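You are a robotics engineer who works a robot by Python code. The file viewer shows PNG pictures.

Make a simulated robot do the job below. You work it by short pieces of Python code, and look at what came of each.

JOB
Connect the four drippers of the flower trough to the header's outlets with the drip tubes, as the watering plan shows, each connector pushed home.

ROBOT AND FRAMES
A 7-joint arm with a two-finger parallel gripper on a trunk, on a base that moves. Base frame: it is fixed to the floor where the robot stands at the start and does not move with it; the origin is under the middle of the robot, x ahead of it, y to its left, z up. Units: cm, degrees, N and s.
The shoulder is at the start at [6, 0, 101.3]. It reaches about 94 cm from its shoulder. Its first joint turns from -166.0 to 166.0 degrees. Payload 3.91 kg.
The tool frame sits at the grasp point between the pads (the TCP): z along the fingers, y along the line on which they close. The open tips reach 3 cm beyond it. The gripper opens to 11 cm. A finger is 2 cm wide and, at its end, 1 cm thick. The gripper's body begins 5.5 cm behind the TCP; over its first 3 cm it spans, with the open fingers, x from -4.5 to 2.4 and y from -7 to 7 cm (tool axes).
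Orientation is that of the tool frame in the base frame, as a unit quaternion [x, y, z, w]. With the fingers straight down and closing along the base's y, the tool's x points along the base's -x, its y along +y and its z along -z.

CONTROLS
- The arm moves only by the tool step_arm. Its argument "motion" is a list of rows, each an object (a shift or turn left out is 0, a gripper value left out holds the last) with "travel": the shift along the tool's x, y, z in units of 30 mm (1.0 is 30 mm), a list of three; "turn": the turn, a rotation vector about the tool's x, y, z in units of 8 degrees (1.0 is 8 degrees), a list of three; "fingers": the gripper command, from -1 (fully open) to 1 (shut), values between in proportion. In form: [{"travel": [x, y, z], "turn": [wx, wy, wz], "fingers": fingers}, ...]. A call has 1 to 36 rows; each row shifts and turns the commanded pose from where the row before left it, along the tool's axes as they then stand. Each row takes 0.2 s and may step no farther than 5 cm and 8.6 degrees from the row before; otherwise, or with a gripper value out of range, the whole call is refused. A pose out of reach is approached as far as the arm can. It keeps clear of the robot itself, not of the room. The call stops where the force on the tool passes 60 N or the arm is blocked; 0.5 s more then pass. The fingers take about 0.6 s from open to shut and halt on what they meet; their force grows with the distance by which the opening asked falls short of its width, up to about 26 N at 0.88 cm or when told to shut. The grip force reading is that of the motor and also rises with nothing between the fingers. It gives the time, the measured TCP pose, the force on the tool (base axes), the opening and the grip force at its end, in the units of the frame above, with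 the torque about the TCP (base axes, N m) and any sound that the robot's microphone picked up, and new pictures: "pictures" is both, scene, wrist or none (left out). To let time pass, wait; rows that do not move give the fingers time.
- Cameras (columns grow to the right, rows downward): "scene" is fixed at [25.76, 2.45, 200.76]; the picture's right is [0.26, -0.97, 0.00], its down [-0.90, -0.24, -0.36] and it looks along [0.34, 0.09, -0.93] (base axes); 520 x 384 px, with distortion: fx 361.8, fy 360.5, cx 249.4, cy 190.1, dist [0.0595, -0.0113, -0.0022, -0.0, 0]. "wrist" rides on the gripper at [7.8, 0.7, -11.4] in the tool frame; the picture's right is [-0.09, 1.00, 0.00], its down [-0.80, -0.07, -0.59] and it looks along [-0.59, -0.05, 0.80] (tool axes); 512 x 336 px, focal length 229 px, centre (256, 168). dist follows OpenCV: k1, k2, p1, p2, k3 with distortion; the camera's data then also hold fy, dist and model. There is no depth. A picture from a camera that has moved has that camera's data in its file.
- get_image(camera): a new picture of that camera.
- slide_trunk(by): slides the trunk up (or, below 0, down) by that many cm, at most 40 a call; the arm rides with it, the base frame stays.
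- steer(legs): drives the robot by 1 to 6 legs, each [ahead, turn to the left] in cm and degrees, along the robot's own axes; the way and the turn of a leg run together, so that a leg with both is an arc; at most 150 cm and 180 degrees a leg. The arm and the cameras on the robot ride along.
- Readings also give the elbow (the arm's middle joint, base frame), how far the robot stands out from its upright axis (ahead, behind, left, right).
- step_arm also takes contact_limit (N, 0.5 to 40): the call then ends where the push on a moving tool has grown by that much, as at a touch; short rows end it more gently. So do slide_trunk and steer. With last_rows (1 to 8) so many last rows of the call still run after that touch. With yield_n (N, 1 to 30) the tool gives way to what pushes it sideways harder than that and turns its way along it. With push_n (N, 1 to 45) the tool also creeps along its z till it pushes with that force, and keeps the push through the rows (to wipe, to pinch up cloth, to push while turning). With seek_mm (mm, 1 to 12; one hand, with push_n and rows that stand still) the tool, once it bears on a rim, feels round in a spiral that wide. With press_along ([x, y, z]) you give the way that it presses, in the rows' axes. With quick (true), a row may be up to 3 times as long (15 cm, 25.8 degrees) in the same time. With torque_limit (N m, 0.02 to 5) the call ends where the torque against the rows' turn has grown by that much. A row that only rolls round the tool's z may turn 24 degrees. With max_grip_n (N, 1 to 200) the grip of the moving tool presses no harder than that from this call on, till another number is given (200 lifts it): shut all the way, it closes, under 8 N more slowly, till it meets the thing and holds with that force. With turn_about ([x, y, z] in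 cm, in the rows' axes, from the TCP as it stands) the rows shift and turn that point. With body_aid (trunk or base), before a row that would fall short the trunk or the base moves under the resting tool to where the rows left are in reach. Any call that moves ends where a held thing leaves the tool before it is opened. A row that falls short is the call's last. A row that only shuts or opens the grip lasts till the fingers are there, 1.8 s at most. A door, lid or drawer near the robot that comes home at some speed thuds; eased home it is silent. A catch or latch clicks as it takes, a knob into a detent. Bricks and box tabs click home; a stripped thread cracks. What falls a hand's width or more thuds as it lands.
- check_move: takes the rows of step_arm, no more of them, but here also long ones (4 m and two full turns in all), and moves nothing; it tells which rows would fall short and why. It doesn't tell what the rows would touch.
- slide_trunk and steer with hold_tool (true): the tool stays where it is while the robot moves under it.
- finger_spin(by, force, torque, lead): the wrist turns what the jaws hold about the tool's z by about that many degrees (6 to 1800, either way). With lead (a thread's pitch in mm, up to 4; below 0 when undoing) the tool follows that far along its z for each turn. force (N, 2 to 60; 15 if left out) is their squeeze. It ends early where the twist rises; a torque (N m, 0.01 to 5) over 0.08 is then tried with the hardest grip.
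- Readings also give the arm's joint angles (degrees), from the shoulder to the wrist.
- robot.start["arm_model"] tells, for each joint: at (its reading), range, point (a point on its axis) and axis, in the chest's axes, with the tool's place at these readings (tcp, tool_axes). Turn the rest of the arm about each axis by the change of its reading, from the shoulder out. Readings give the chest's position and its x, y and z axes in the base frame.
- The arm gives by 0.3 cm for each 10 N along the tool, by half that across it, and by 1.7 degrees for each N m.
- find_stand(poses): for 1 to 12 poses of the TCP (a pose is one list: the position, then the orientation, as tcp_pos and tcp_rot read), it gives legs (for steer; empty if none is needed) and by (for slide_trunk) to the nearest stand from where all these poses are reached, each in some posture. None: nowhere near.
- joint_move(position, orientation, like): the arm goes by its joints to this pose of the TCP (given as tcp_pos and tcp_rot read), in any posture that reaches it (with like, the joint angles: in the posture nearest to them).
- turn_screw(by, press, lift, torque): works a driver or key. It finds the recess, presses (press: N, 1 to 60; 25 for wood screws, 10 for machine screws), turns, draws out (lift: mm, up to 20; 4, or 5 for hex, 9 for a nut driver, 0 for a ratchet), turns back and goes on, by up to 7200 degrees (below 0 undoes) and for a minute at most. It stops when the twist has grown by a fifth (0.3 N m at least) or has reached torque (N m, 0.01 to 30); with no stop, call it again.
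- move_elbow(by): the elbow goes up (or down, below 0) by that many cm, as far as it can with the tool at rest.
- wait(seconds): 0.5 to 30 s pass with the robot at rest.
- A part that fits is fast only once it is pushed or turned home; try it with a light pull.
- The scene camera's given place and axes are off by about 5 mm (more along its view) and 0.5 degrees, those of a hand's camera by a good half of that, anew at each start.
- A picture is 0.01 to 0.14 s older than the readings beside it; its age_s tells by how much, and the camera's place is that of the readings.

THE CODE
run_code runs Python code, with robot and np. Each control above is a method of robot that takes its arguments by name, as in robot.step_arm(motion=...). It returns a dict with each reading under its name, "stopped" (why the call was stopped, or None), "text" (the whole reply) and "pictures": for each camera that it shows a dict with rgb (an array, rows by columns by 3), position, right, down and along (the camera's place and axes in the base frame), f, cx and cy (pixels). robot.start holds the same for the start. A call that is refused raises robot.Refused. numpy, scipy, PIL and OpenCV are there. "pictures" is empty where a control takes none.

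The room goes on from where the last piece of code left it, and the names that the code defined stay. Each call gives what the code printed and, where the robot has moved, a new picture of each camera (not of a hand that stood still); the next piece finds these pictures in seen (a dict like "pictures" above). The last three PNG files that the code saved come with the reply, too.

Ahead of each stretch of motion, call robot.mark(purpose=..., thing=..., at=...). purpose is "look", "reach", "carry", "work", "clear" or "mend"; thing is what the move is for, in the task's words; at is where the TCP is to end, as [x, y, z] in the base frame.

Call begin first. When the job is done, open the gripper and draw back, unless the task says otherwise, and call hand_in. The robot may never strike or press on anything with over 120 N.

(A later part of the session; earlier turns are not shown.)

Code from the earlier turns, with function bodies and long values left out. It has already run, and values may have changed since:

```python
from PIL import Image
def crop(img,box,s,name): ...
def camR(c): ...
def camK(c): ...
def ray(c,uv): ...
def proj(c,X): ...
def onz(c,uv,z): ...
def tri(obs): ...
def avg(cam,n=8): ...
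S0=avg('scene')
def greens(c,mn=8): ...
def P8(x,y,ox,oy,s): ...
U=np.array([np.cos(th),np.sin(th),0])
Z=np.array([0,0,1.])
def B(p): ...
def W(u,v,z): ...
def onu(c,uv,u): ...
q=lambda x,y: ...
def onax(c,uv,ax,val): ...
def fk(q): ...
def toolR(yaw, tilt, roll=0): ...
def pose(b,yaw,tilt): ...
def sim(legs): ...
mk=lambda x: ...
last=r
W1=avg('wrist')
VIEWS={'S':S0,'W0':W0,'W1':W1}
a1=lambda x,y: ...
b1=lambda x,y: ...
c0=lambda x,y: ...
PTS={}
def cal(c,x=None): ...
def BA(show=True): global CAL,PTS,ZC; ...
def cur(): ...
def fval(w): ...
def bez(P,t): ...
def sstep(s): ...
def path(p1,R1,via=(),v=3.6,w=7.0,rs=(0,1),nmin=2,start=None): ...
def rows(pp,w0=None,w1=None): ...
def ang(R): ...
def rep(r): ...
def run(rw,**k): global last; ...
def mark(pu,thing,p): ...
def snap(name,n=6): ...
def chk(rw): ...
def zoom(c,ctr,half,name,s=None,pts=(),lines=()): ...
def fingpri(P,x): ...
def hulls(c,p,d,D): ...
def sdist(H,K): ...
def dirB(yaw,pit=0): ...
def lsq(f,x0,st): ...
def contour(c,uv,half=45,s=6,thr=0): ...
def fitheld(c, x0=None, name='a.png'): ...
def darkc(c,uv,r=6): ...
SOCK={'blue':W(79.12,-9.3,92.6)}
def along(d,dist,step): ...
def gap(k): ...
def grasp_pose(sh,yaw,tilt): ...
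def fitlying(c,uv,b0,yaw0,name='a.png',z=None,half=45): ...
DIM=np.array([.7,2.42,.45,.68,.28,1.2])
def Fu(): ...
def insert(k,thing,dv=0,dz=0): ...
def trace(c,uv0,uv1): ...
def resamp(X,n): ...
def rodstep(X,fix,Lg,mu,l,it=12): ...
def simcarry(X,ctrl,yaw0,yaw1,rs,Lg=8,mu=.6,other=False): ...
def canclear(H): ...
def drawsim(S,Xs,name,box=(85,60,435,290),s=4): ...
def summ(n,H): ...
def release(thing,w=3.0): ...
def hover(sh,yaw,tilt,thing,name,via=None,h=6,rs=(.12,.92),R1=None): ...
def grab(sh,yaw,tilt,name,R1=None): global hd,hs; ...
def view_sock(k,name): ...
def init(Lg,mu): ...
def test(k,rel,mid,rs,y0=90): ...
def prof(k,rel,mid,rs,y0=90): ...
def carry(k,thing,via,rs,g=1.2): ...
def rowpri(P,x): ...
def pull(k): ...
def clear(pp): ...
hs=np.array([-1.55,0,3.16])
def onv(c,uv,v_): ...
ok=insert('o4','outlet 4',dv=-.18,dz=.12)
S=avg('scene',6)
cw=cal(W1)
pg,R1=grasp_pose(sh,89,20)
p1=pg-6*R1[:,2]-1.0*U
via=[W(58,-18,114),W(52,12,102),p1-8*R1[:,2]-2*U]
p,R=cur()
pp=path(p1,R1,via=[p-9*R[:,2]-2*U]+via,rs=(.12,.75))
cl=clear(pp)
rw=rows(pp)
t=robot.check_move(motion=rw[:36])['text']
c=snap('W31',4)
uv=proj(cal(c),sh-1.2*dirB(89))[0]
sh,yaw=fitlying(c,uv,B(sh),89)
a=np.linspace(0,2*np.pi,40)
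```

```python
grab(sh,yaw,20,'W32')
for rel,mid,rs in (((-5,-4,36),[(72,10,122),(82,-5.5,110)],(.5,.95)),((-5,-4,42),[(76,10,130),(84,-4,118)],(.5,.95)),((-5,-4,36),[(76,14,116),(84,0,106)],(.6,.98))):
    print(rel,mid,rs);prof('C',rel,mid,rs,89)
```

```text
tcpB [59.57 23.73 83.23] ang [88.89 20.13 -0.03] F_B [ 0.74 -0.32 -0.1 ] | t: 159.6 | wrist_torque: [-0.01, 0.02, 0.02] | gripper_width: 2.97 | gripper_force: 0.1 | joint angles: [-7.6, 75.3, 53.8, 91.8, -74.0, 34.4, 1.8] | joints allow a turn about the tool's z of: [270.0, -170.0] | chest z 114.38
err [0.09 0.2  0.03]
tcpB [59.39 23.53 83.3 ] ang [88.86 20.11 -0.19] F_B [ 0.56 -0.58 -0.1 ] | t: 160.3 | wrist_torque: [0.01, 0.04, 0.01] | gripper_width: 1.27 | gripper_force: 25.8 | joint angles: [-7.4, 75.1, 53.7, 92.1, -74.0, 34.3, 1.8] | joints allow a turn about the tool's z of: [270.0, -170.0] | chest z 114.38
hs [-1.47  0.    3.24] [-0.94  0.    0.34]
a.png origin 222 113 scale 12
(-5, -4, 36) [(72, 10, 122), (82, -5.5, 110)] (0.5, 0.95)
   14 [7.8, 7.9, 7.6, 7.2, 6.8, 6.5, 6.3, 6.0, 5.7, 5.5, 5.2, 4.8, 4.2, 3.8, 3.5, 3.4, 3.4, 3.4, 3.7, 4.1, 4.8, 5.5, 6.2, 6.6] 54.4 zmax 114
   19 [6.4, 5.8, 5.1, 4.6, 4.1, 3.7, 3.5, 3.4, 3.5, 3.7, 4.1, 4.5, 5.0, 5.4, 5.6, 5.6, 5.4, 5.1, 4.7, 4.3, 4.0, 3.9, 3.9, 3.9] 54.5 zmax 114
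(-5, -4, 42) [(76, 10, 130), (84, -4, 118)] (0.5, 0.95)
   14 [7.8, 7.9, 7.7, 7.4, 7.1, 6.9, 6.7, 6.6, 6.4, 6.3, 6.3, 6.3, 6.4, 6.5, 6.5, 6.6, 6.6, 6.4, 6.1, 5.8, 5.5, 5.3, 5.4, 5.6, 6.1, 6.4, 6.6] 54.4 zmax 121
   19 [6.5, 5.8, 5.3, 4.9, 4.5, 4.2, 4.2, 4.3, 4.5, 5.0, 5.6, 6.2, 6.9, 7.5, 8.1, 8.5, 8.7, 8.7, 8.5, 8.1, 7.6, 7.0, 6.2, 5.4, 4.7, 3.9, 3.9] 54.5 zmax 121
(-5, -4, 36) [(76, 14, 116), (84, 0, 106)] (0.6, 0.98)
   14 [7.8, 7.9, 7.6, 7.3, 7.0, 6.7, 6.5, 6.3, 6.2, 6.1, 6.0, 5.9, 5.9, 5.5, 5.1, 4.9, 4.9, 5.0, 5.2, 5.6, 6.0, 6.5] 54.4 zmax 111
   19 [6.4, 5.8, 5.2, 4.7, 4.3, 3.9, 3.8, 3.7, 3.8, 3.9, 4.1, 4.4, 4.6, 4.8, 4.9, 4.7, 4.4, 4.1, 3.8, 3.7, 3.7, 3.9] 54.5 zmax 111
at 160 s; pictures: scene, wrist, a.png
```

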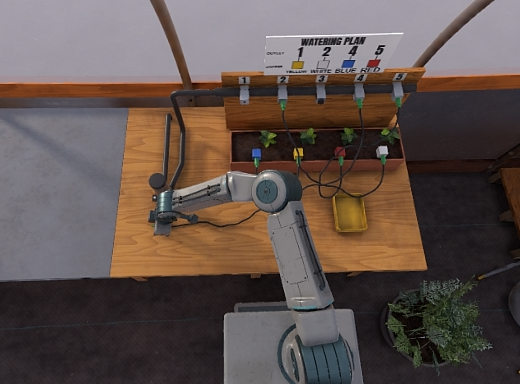

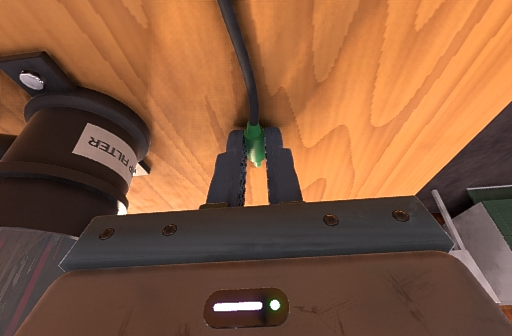

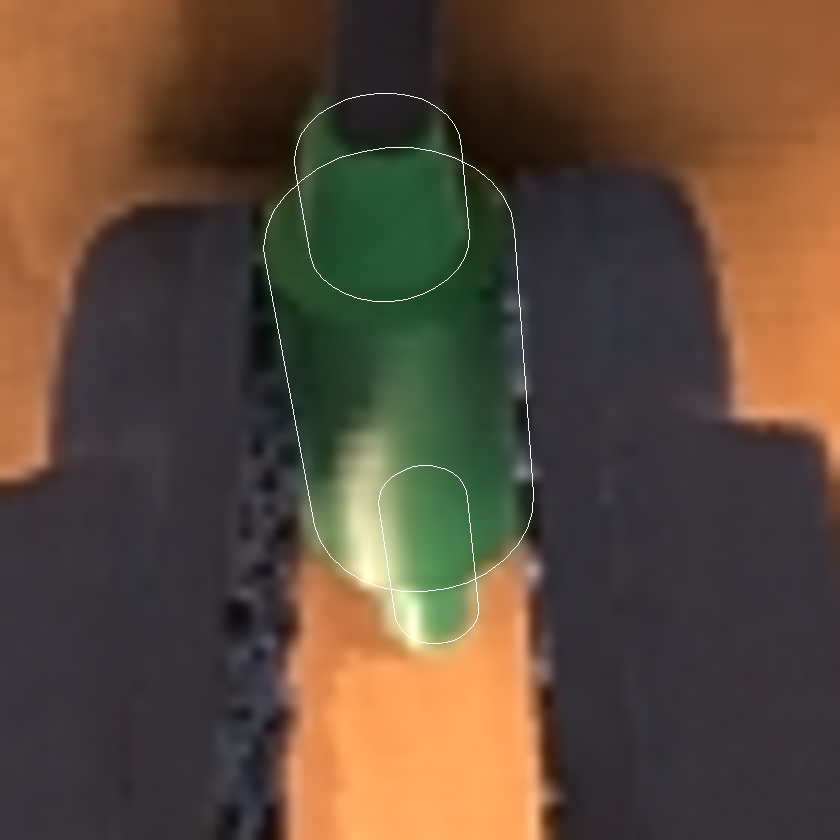

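```python
hs=np.array([-1.48,0,3.15])
p,R=cur();via=[p+W(-4.5,-4,42),W(75,11,131),W(82,-4.5,117)]
R1=toolR(0,20);cl=clear(path(SOCK['o1']-U*2.5-R1@hs,R1,via=via,rs=(.5,.93)));print(cl);assert cl['pump']>=1.2
prof('C',(-4.5,-4,42),[(76,12,128.5),(83,-4.5,114.5)],(.5,.93),89)
carry('o1','outlet 1',via,(.5,.93),g=1.3)
view_sock('o1','W33')
```

```text
{'pump': np.float64(1.4), 'pipe': np.float64(5.4), 'can': np.float64(25.1)}
   14 [7.8, 7.9, 7.7, 7.4, 7.1, 6.9, 6.8, 6.7, 6.6, 6.5, 6.5, 6.5, 6.5, 6.4, 6.3, 6.2, 6.0, 5.7, 5.4, 5.2, 5.1, 5.2, 5.5, 6.0, 6.3, 6.6] 54.4 zmax 119
   19 [6.5, 5.8, 5.3, 4.9, 4.5, 4.3, 4.3, 4.4, 4.7, 5.1, 5.7, 6.3, 6.9, 7.4, 7.9, 8.1, 8.2, 7.9, 7.6, 7.1, 6.5, 5.8, 5.2, 4.6, 4.0, 3.9] 54.5 zmax 119
32
every row is in reach
tcpB [ 88.1   -5.46 107.65] ang [ 0.32 20.26  0.01] F_B [0.78 0.5  0.4 ] | t: 167.2 | wrist_torque: [0.03, -0.02, 0.03] | gripper_width: 1.27 | gripper_force: 26.3 | joint angles: [11.3, 55.6, 49.8, 67.8, -55.1, 58.1, 42.8] | joints allow a turn about the tool's z of: [180.0, -220.0] | chest z 114.36
a.png origin 222 125 scale 12
gap [-2.3   0.02  0.13]
expected px on axis [[258.85 171.44]] dark (np.float64(256.65720103831006), np.float64(170.0092418546366))
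at 167 s; pictures: scene, wrist, a.png
```

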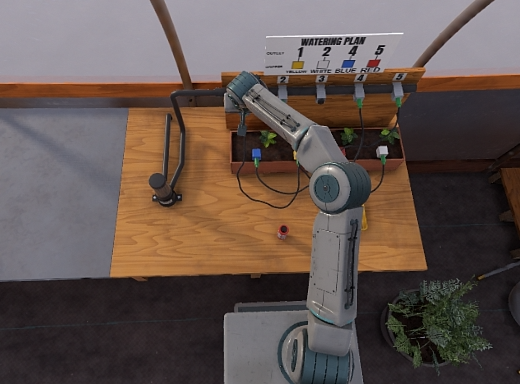

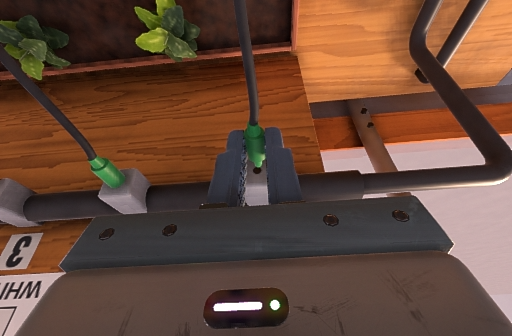

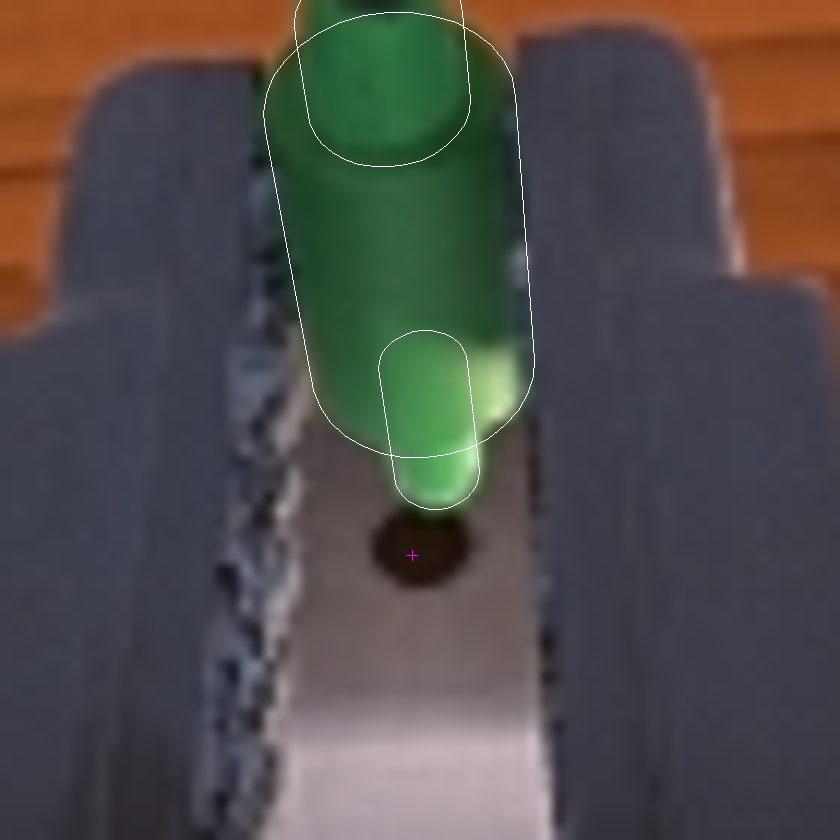

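```python
ok=insert('o1','outlet 1',dv=-.17,dz=-.17);print(ok)
```

```text
tcpB [ 89.53  -5.59 107.5 ] ang [ 0.34 20.16  0.14] F_B [-4.86 -1.26  2.5 ] | t: 168.7 | wrist_torque: [-0.01, 0.0, -0.02] | gripper_width: 1.27 | gripper_force: 26.0 | joint angles: [9.9, 57.7, 49.4, 63.0, -54.7, 59.6, 40.3] | joints allow a turn about the tool's z of: [180.0, -210.0] | chest z 114.36
 gap [-0.88 -0.1  -0.03]
tcpB [ 90.47  -5.48 107.51] ang [ 0.13 18.82 -0.21] F_B [-26.27  -2.7    0.1 ] | t: 170.6 | mean force: [-24.99, -9.81, 1.09] | wrist_torque: [-0.27, 0.59, -0.04] | gripper_width: 1.27 | gripper_force: 26.1 | joint angles: [7.8, 60.4, 49.2, 56.4, -53.5, 63.4, 36.7] | joints allow a turn about the tool's z of: [170.0, -210.0] | heard: snap | chest z 114.34
 gap [ 0.01 -0.01 -0.08] -26.75184808701059
tcpB [ 90.27  -5.55 107.44] ang [ 0.24 20.52  0.11] F_B [3.68 1.82 0.6 ] | t: 171.9 | mean force: [3.44, 3.57, 0.97] | wrist_torque: [0.06, -0.13, 0.09] | gripper_width: 1.27 | gripper_force: 26.1 | joint angles: [9.3, 58.3, 48.9, 61.2, -54.3, 59.5, 39.2] | joints allow a turn about the tool's z of: [180.0, -210.0] | chest z 114.29
 gap [-0.12 -0.07 -0.07] 4.317362275093718
True
at 172 s; pictures: scene, wrist
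```

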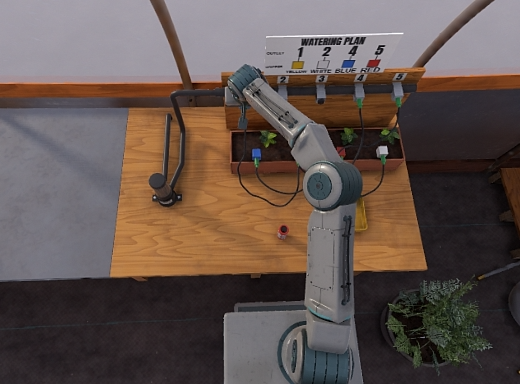

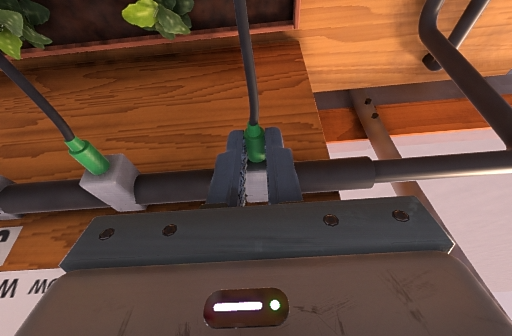

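```python
release('connector in outlet 1');p,R=cur();p1=W(56,-6,116);R1=toolR(-20,30)
pp=path(p1,R1,via=[p-12*R[:,2]-1*U],rs=(.2,1));rw=rows(pp)
for i,d in enumerate(rw): d['fingers']=fval(3+8*float(np.clip((i-3)/6,0,1)))
chk(rw);mark('clear','the connected drip tubes',p1);run(rw)
c=snap('W34',6);S=avg('scene',6)
crop(S['rgb'],(215,25,425,250),5,'a.png');Image.fromarray(c['rgb'][::-1,::-1][110:]).resize((1536,678),Image.BICUBIC).save('b.png')
print('can/tray diff',np.abs(S['rgb'][222:242,274:292].astype(int)-S0['rgb'][222:242,274:292]).mean())
```

```text
tcpB [ 90.44  -5.58 107.43] ang [ 0.37 20.09 -0.33] F_B [-0.23  0.28 -0.2 ] | t: 172.5 | wrist_torque: [-0.01, -0.01, 0.01] | gripper_width: 2.98 | gripper_force: 0.0 | joint angles: [8.7, 58.8, 48.7, 59.9, -54.2, 60.6, 38.5] | joints allow a turn about the tool's z of: [180.0, -210.0] | chest z 114.29
check: every row is in reach
tcpB [ 55.95  -5.94 115.9 ] ang [-20.37  30.15   0.18] F_B [-1.11  0.12  0.9 ] | t: 175.4 | wrist_torque: [-0.01, -0.02, -0.01] | gripper_width: 10.97 | gripper_force: 0.0 | joint angles: [25.7, -2.2, 58.7, 129.5, -36.9, 39.0, 81.2] | joints allow a turn about the tool's z of: [190.0, -250.0] | chest z 114.44
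can/tray diff 13.162037037037036
at 175 s; pictures: scene, wrist, a.png, b.png
```

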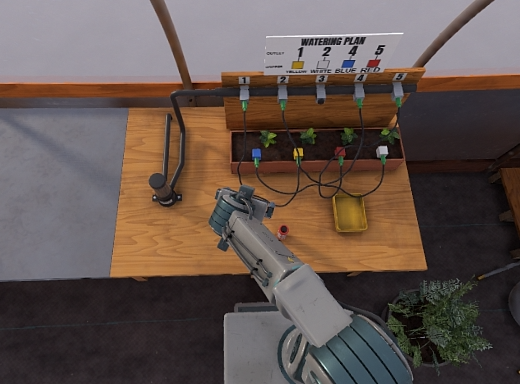

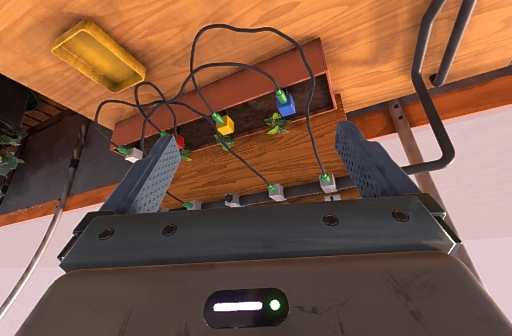

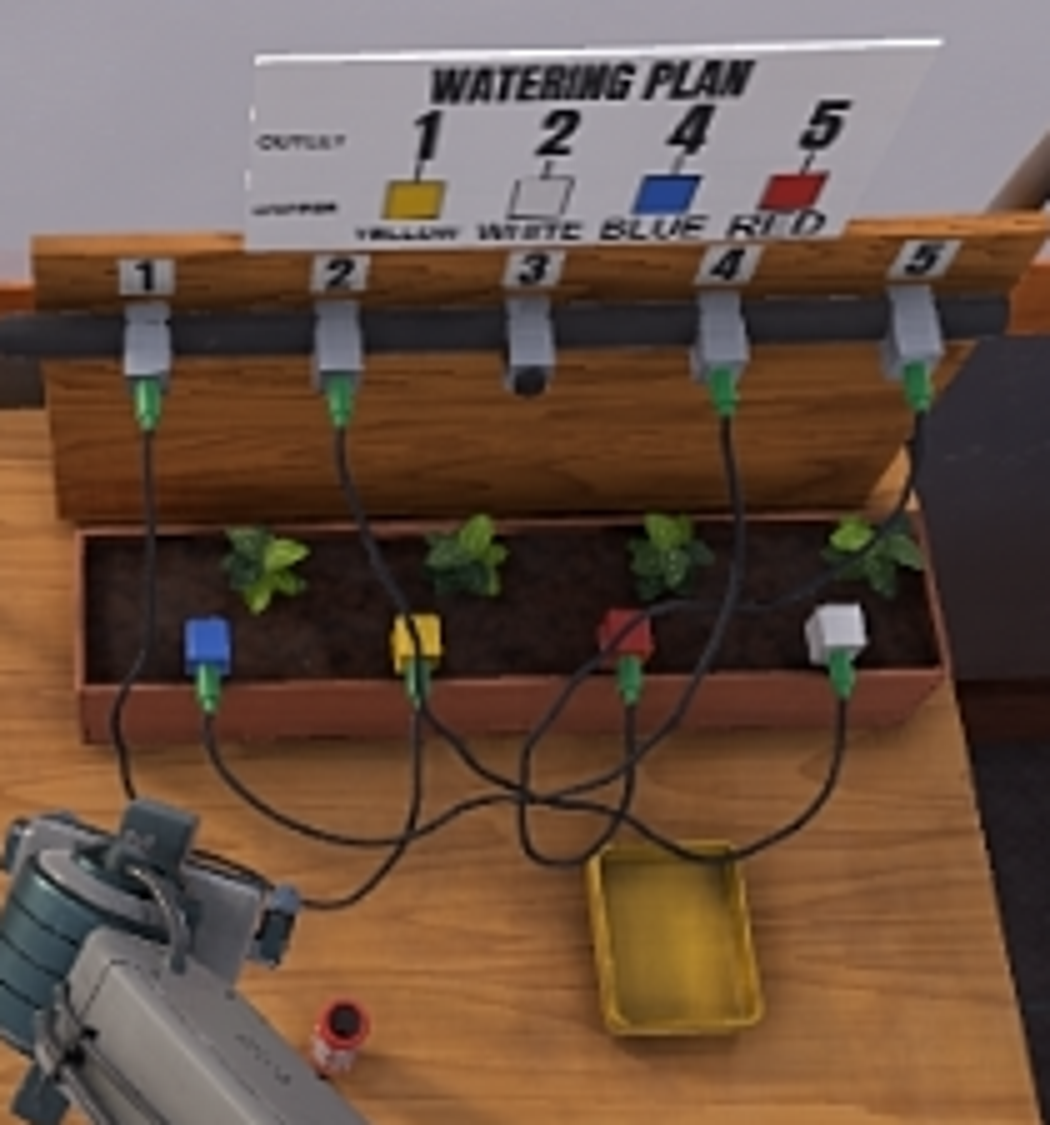

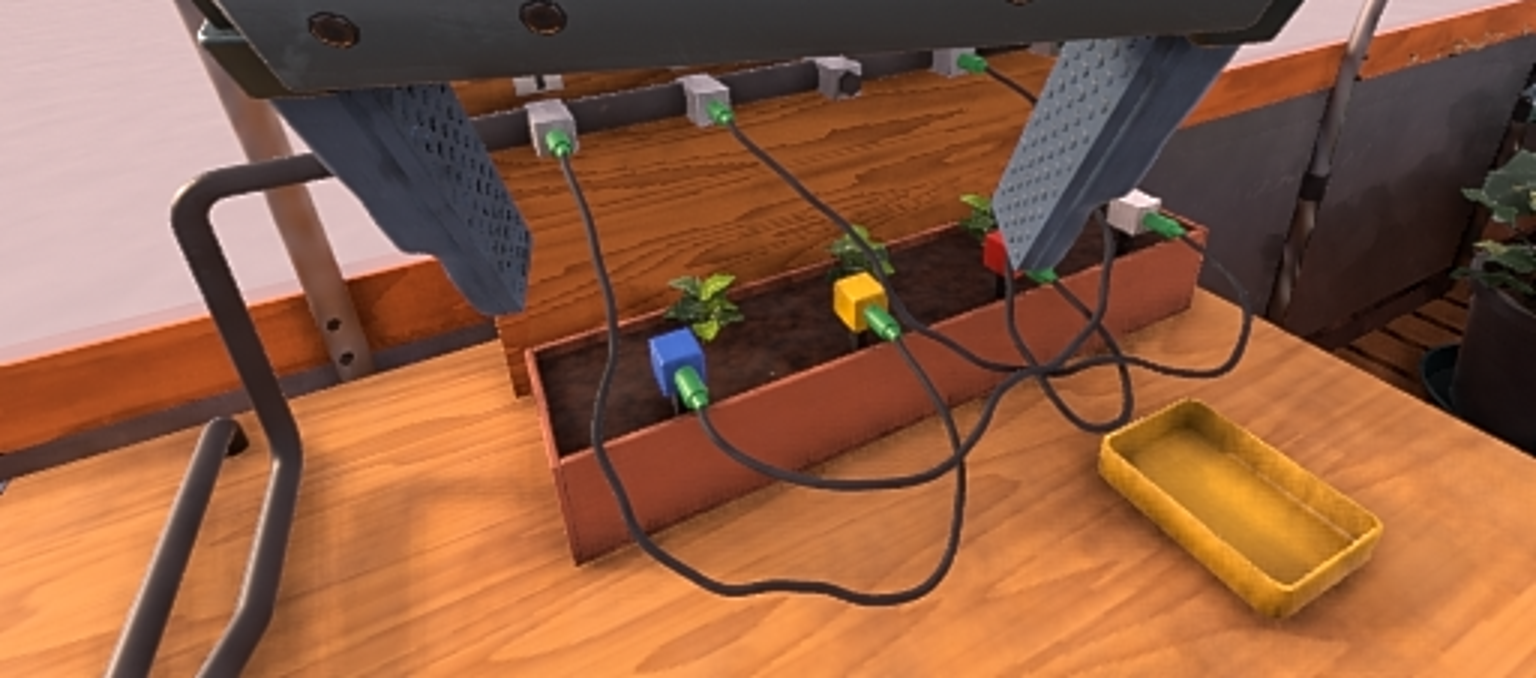

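```python
cs=cal(S);cw=cal(VIEWS['W34']);T=[]
for cam,ks in ((cs,('o1','o2','o4','o5')),(cs,('blue','yellow','red','white')),(cw,('o1','o2','o4','white'))):
    T.append(np.hstack([zoom(cam,proj(cam,PTS[k]-1.2*U)[0],14,None,s=12,lines=hulls(cam,PTS[k],U,DIM)[:2]) for k in ks]))
Image.fromarray(np.vstack(T)).save('a.png')
Image.fromarray(np.hstack([zoom(S0,(322,215),(55,35),None,s=6),zoom(S,(322,215),(55,35),None,s=6)])).save('b.png')
```

```text
at 175 s; pictures: a.png, b.png
```

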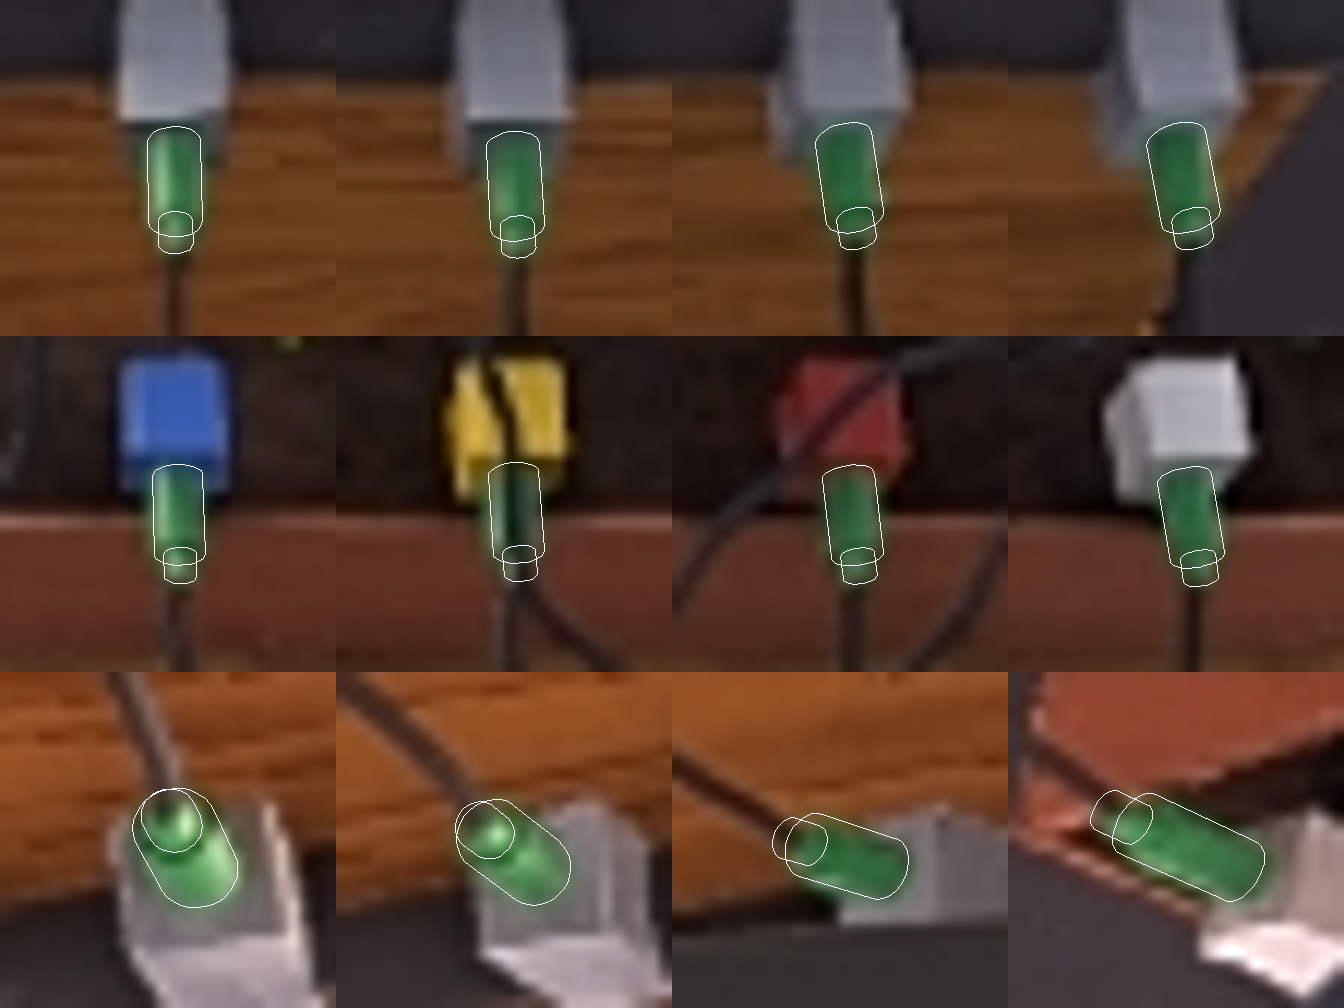

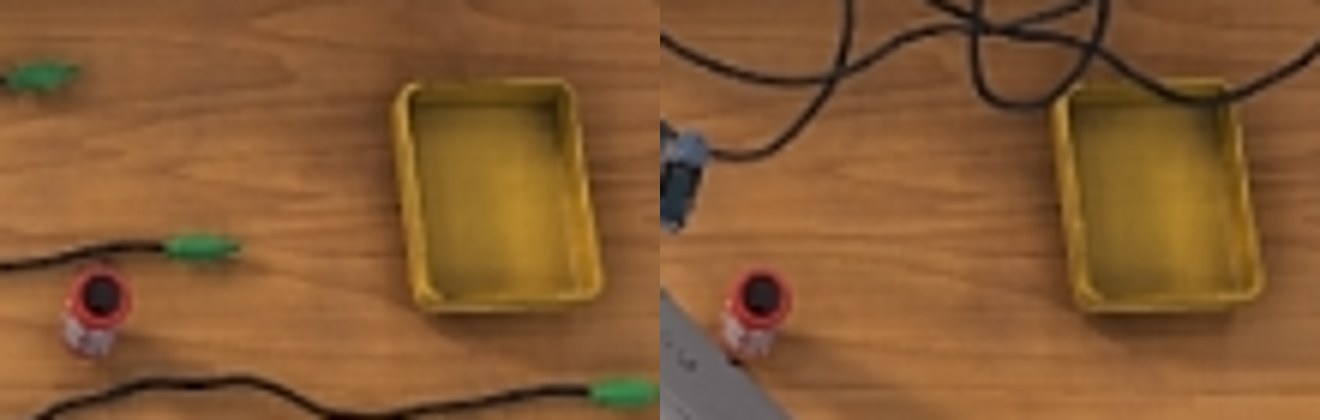

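Request:
hand_in()

```text
Handed in.
```

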